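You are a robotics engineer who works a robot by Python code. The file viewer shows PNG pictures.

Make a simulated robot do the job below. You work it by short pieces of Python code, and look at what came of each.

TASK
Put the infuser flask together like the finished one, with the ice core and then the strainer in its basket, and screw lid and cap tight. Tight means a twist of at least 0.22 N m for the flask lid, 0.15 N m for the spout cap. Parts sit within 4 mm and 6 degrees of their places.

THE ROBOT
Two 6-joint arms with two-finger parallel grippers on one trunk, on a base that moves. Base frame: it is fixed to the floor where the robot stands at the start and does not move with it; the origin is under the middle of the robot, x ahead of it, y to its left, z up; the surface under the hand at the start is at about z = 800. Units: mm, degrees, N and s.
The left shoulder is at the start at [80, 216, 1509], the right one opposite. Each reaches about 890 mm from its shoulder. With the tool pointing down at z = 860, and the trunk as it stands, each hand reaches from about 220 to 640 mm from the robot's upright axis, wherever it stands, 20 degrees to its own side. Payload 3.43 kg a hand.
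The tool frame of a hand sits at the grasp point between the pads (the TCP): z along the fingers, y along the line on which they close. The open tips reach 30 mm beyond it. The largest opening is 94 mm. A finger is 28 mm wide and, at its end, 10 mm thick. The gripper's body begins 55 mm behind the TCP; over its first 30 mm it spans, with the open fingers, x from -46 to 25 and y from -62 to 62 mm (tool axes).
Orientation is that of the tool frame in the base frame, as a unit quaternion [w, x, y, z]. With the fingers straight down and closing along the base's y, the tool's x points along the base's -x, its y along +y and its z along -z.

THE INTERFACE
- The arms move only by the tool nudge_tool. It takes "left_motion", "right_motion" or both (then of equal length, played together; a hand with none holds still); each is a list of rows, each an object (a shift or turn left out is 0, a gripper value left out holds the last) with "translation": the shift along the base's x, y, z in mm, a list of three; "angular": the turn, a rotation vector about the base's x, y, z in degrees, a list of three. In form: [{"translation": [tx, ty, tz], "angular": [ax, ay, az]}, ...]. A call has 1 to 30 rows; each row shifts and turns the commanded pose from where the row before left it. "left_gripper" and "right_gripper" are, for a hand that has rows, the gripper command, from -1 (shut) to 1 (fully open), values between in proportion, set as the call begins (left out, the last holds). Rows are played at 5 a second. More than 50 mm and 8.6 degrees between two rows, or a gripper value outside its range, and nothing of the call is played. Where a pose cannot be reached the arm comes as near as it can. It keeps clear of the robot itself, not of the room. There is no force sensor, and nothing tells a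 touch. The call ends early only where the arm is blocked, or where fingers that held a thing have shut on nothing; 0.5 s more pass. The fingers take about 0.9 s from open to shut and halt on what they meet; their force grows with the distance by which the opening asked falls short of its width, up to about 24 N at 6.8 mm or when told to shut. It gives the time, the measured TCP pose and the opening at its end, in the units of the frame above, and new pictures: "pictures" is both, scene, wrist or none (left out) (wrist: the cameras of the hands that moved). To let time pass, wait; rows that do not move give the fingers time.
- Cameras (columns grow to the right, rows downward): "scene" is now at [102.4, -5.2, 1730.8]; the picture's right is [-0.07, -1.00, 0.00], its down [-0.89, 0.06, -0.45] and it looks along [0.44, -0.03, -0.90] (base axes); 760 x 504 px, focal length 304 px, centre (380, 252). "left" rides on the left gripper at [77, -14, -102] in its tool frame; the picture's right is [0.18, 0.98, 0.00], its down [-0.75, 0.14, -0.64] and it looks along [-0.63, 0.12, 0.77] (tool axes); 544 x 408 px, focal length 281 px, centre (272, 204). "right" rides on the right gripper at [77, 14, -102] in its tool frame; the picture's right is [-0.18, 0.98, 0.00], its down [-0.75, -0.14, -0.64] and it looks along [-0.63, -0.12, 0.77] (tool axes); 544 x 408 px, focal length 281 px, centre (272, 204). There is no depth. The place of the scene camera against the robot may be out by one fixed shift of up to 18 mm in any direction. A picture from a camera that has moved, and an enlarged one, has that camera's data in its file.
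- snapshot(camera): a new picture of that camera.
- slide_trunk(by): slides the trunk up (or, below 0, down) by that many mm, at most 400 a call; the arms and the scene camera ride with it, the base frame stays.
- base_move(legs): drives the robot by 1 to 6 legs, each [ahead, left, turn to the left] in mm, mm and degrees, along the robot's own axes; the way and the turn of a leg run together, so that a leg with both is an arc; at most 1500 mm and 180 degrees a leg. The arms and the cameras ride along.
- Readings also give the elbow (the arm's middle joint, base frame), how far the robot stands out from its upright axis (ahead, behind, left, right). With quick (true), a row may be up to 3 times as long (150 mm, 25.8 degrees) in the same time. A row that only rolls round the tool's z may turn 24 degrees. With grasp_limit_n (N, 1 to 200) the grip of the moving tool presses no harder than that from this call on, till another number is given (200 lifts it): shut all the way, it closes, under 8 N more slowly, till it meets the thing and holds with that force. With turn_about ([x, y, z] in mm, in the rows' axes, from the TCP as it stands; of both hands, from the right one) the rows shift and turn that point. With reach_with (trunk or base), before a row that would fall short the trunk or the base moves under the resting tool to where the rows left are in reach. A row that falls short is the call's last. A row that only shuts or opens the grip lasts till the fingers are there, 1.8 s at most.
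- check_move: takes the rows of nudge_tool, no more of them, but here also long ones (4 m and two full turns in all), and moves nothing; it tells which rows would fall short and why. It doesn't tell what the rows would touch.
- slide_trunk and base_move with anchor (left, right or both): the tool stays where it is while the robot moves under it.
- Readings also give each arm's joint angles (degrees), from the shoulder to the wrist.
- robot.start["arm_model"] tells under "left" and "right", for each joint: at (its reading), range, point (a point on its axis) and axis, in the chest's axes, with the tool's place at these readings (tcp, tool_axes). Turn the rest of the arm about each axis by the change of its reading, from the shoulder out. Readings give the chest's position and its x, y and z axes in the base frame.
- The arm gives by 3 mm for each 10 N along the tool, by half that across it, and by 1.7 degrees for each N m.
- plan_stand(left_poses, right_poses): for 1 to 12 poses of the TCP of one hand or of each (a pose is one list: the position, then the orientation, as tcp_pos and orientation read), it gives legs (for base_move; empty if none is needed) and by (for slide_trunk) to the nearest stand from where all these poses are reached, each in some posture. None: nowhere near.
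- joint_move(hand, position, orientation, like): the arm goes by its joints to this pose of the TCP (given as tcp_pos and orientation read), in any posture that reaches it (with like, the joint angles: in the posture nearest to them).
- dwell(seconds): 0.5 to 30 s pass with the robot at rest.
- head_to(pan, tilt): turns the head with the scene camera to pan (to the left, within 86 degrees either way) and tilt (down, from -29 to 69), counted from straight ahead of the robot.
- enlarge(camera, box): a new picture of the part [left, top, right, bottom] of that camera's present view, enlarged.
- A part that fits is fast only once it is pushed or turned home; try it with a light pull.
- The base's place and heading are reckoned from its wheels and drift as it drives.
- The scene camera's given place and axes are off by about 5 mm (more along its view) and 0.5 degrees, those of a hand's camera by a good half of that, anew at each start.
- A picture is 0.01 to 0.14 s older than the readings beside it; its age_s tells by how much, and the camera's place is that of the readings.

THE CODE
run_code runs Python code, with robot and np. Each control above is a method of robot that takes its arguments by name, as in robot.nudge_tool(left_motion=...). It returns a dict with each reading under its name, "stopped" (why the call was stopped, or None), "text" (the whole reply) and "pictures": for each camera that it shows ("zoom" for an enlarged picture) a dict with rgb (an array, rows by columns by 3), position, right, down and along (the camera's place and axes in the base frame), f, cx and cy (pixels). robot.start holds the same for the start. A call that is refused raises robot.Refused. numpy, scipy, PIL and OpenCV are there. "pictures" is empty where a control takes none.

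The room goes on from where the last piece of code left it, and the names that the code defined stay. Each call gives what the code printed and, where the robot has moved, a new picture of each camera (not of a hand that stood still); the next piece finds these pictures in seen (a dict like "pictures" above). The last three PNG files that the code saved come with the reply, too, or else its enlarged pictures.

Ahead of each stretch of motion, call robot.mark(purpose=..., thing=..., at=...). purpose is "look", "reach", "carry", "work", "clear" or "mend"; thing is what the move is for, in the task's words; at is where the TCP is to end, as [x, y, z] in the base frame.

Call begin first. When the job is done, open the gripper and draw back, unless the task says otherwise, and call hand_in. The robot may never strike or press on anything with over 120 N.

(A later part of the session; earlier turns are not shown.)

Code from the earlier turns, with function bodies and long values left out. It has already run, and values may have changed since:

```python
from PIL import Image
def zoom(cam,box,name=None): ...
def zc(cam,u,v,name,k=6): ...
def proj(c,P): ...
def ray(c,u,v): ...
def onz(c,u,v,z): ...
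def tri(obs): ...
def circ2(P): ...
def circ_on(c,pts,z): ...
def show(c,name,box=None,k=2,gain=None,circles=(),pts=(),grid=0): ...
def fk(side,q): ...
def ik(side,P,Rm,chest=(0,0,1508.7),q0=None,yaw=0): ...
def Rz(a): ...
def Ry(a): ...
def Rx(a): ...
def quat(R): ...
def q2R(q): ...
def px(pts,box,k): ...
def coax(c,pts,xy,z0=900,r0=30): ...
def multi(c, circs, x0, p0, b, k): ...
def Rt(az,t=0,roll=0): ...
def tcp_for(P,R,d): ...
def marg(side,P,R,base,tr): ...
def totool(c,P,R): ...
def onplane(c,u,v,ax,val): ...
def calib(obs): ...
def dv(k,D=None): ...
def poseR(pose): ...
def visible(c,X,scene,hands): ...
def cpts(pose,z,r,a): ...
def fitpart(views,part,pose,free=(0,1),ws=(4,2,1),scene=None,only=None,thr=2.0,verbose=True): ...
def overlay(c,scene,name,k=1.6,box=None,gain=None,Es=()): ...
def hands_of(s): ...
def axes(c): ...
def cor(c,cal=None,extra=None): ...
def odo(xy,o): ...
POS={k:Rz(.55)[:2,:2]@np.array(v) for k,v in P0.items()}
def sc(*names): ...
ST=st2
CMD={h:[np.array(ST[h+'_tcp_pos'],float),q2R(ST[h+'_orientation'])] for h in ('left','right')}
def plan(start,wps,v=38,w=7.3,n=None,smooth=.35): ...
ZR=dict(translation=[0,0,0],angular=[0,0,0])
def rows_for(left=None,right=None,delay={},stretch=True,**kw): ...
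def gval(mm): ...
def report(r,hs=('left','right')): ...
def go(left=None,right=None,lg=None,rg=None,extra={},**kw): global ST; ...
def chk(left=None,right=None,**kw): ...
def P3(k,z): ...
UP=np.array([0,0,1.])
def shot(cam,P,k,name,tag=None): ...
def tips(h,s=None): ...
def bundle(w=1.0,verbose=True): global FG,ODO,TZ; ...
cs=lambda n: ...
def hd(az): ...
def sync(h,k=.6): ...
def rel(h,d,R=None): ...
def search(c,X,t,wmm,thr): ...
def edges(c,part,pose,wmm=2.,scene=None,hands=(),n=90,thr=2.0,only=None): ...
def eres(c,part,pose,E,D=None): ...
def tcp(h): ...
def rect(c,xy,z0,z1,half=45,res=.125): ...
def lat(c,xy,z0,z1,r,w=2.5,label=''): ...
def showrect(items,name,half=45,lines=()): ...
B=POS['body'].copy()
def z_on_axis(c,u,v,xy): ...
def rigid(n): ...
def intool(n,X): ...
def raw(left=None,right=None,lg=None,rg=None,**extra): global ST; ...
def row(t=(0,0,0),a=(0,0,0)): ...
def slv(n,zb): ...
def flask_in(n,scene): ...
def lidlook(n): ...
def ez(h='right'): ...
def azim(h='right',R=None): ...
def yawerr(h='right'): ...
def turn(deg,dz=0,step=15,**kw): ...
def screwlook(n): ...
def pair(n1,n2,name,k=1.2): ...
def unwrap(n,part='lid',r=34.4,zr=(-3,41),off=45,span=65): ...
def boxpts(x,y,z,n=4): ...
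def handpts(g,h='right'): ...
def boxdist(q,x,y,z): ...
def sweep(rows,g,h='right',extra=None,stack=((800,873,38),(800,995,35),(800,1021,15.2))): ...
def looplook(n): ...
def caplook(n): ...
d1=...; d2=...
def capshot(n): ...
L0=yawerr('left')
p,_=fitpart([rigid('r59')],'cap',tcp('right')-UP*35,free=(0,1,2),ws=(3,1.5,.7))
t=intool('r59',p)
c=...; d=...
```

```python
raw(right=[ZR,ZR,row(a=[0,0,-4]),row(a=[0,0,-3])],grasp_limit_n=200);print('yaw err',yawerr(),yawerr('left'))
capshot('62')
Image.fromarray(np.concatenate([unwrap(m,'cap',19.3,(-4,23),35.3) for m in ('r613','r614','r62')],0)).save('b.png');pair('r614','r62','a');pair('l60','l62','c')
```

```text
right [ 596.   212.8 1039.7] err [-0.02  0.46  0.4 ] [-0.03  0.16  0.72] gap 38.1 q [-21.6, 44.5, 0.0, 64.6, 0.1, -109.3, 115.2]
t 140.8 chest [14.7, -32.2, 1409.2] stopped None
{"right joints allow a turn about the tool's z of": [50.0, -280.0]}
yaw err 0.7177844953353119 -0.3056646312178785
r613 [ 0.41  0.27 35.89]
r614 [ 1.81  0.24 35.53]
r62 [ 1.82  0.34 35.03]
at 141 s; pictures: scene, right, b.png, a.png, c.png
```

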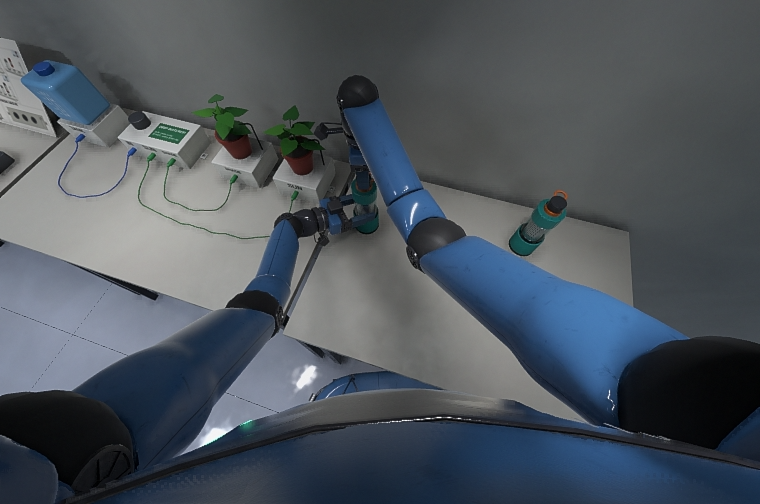

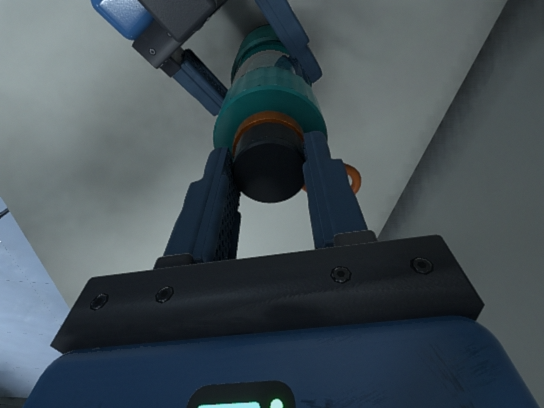

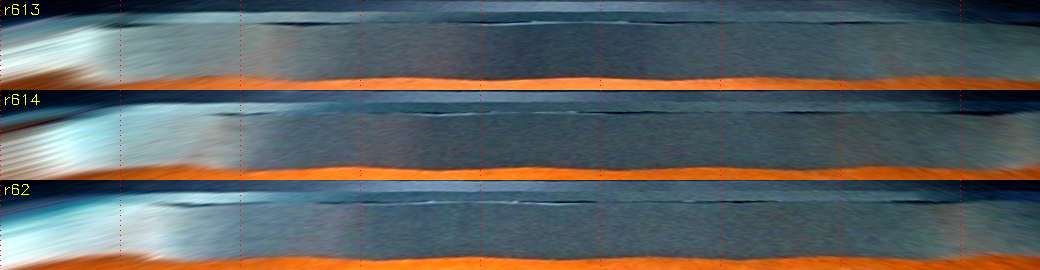

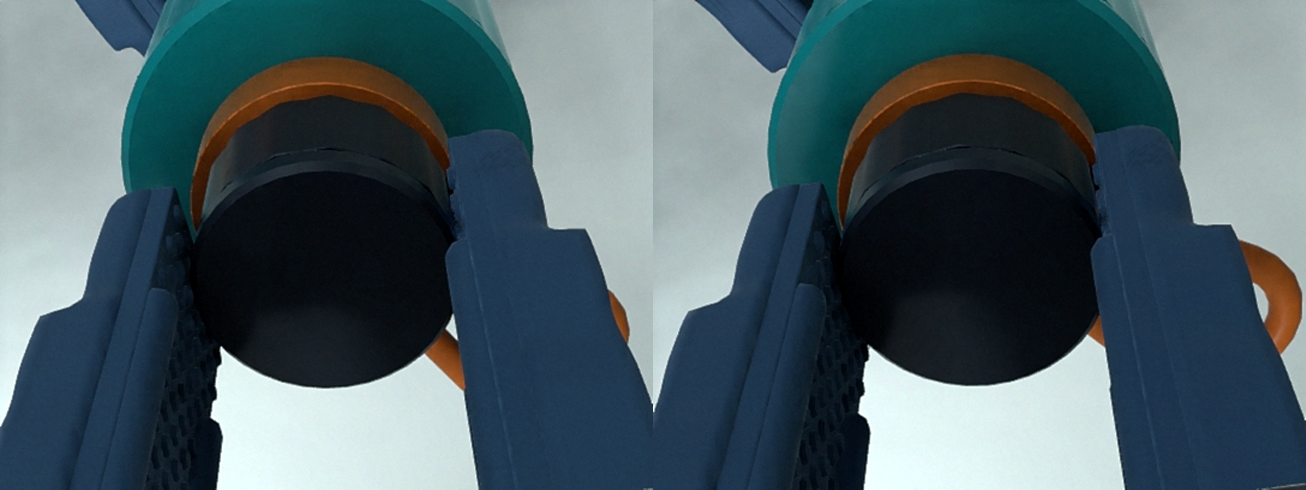

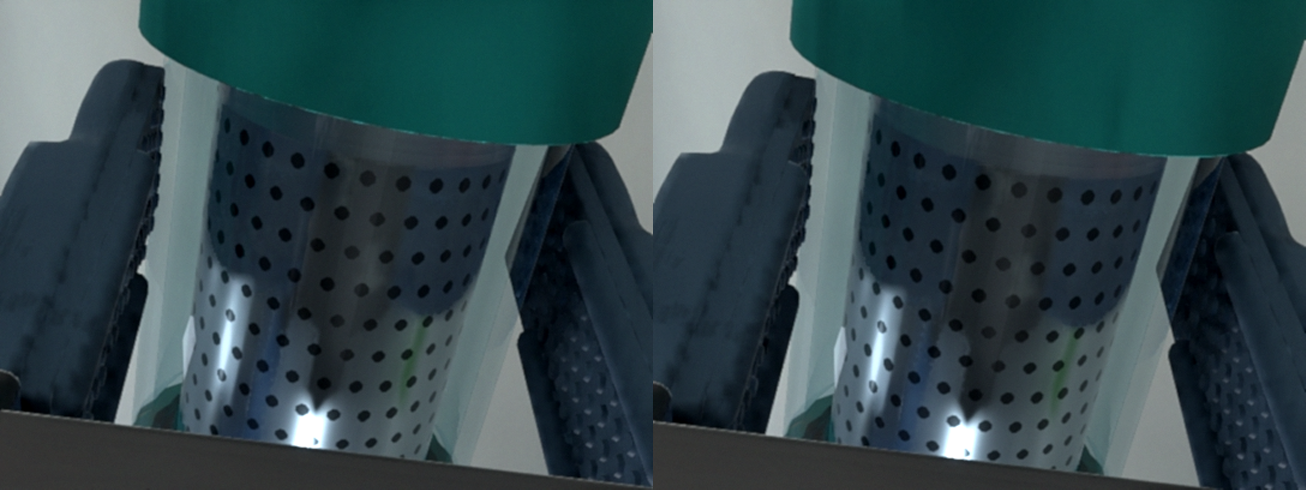

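```python
Rr=CMD['right'][1]
wr=[rel('right',[1,-2,22]),rel('right',[22,-60,22],Rz(35)@Ry(-4)@Rz(-35)@Rr),(np.array([650,40,1050.]),Rz(30)@Ry(-9)@Rz(-30)@Rr)]
a,_=rows_for(right=wr,delay={'right':3});t=robot.check_move(**a)['text'];print(t)
if 'every row' in t:
    robot.mark(purpose='clear',thing='spout cap',at=[650,40,1050])
    go(right=wr,rg=94,delay={'right':3})
    wl=[rel('left',-45*hd(-45)+UP*8),rel('left',-135*hd(-45)+UP*55,Rt(-45,70))]
    a,_=rows_for(left=wl,delay={'left':4});t=robot.check_move(**a)['text'];print(t)
    if 'every row' in t:
        robot.mark(purpose='clear',thing='flask body',at=wl[-1][0].round(1).tolist())
        go(left=wl,lg=94,delay={'left':4})
c=shot('scene',np.r_[B,930],6,'s70');f=shot('scene',P3('fin',125),6,'s70f');b=shot('left',np.r_[B,935],1.5,'l70')
pb,_=fitpart([c],'body',P3('body',0),only=[0],ws=(3,1.5,.7))
for part,z in (('sleeve',812),('lid',955),('loop',993),('cap',1005)):
    kw=dict(free=(2,),ws=(1.5,.7),only={'sleeve':[0,2],'lid':[0,1],'loop':[0,2],'cap':[0,1]}[part],verbose=False)
    print(part,'built %.1f'%fitpart([c],part,np.r_[pb[:2],z],**kw)[0][2],'finished %.1f'%fitpart([cs('s2_fin')],part,np.r_[POS['fin'],z],**kw)[0][2])
fitpart([f],'fin',P3('fin',0),ws=(2,1));print(POS['fin'])
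pair('s70','s70f','a',k=.95);show(b,'b',k=1.8);Image.open('b.png').rotate(180).save('b.png')
```

```text
every row is in reach
right [ 650.1   39.5 1050.7] err [ 0.1 -0.5  0.7] [-0.07  0.21  0.2 ] gap 93.9 q [-3.9, 30.6, 0.0, 91.8, 0.7, -113.6, 98.2]
t 143.9 chest [14.6, -32.2, 1409.2] stopped None
{"right joints allow a turn about the tool's z of": [70.0, -270.0]}
every row is in reach
left [486.4 320.4 956. ] err [ 0.9  -0.78  0.5 ] [-0.13 -0.29 -0.09] gap 93.6 q [14.4, 12.4, 0.0, 77.7, 70.0, -82.6, -87.3]
t 147.8 chest [14.9, -32.3, 1409.2] stopped None
{"left joints allow a turn about the tool's z of": [80.0, -260.0]}
body [592.67 211.69 802.59   0.     0.  ] n [44] med 0.02
sleeve built 814.2 finished 813.4
lid built 954.9 finished 954.8
loop built 992.6 finished 993.0
cap built 1004.1 finished 1004.8
fin [ 670.33 -263.28  802.59    0.      0.  ] n [44] med 0.06
[ 670.38 -263.43]
at 148 s; pictures: scene, right, left, a.png, b.png
```

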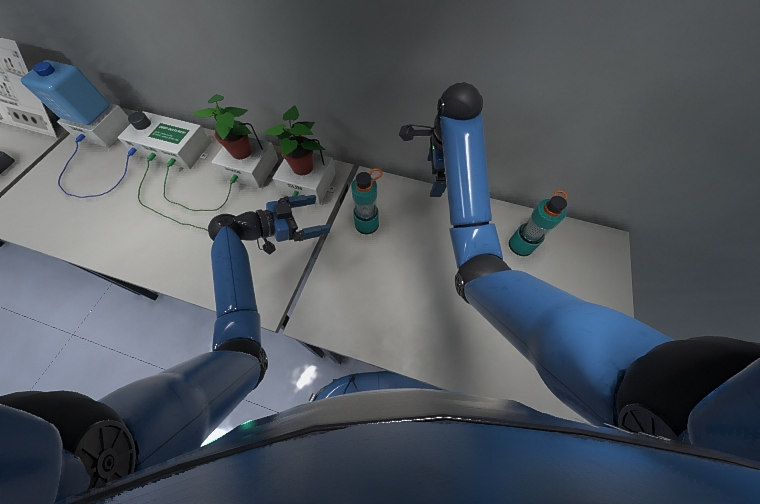

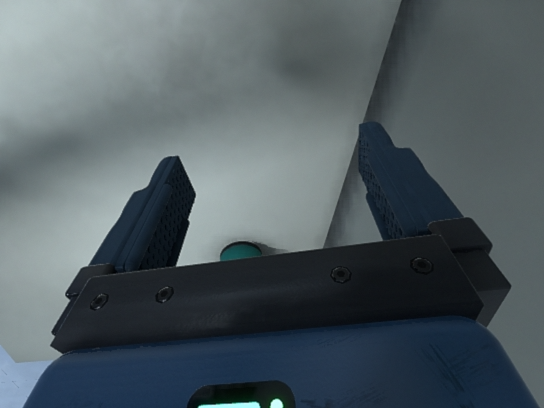

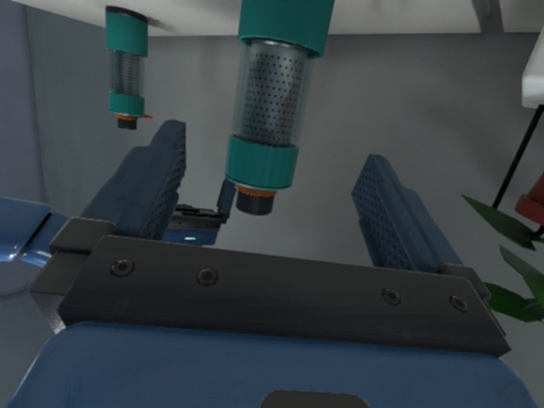

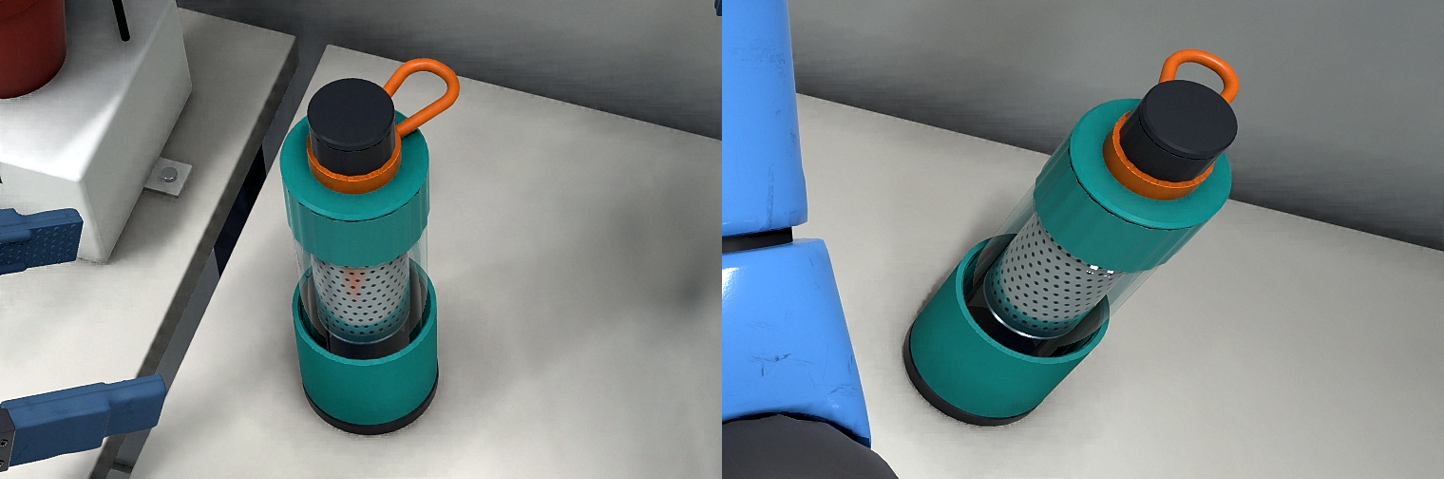

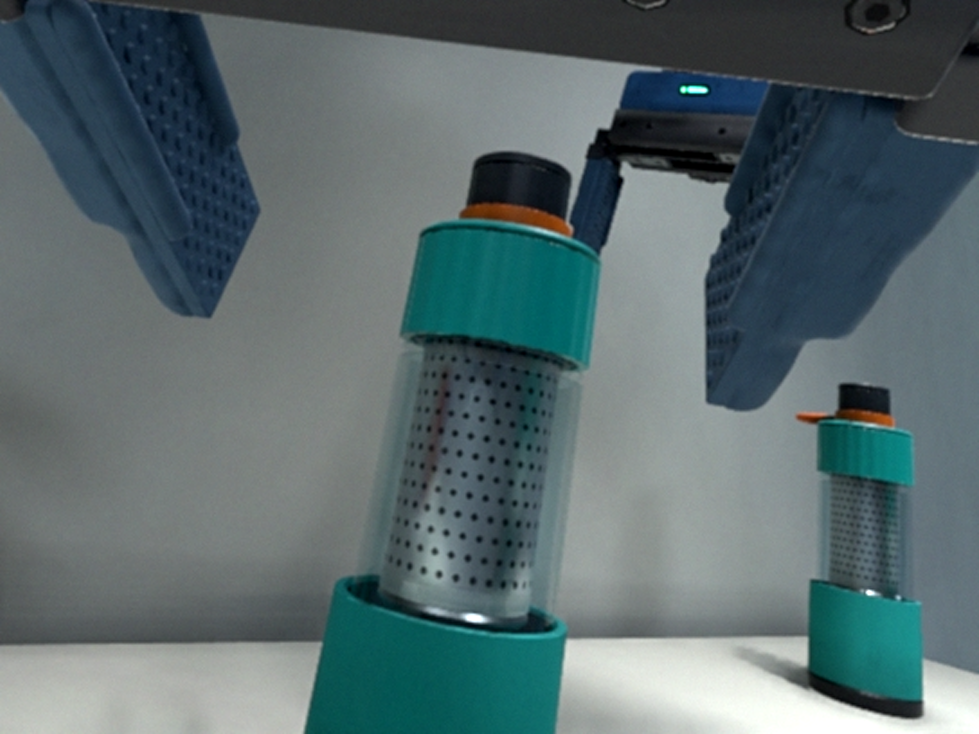

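Request:
hand_in()

```text
Handed in.
```

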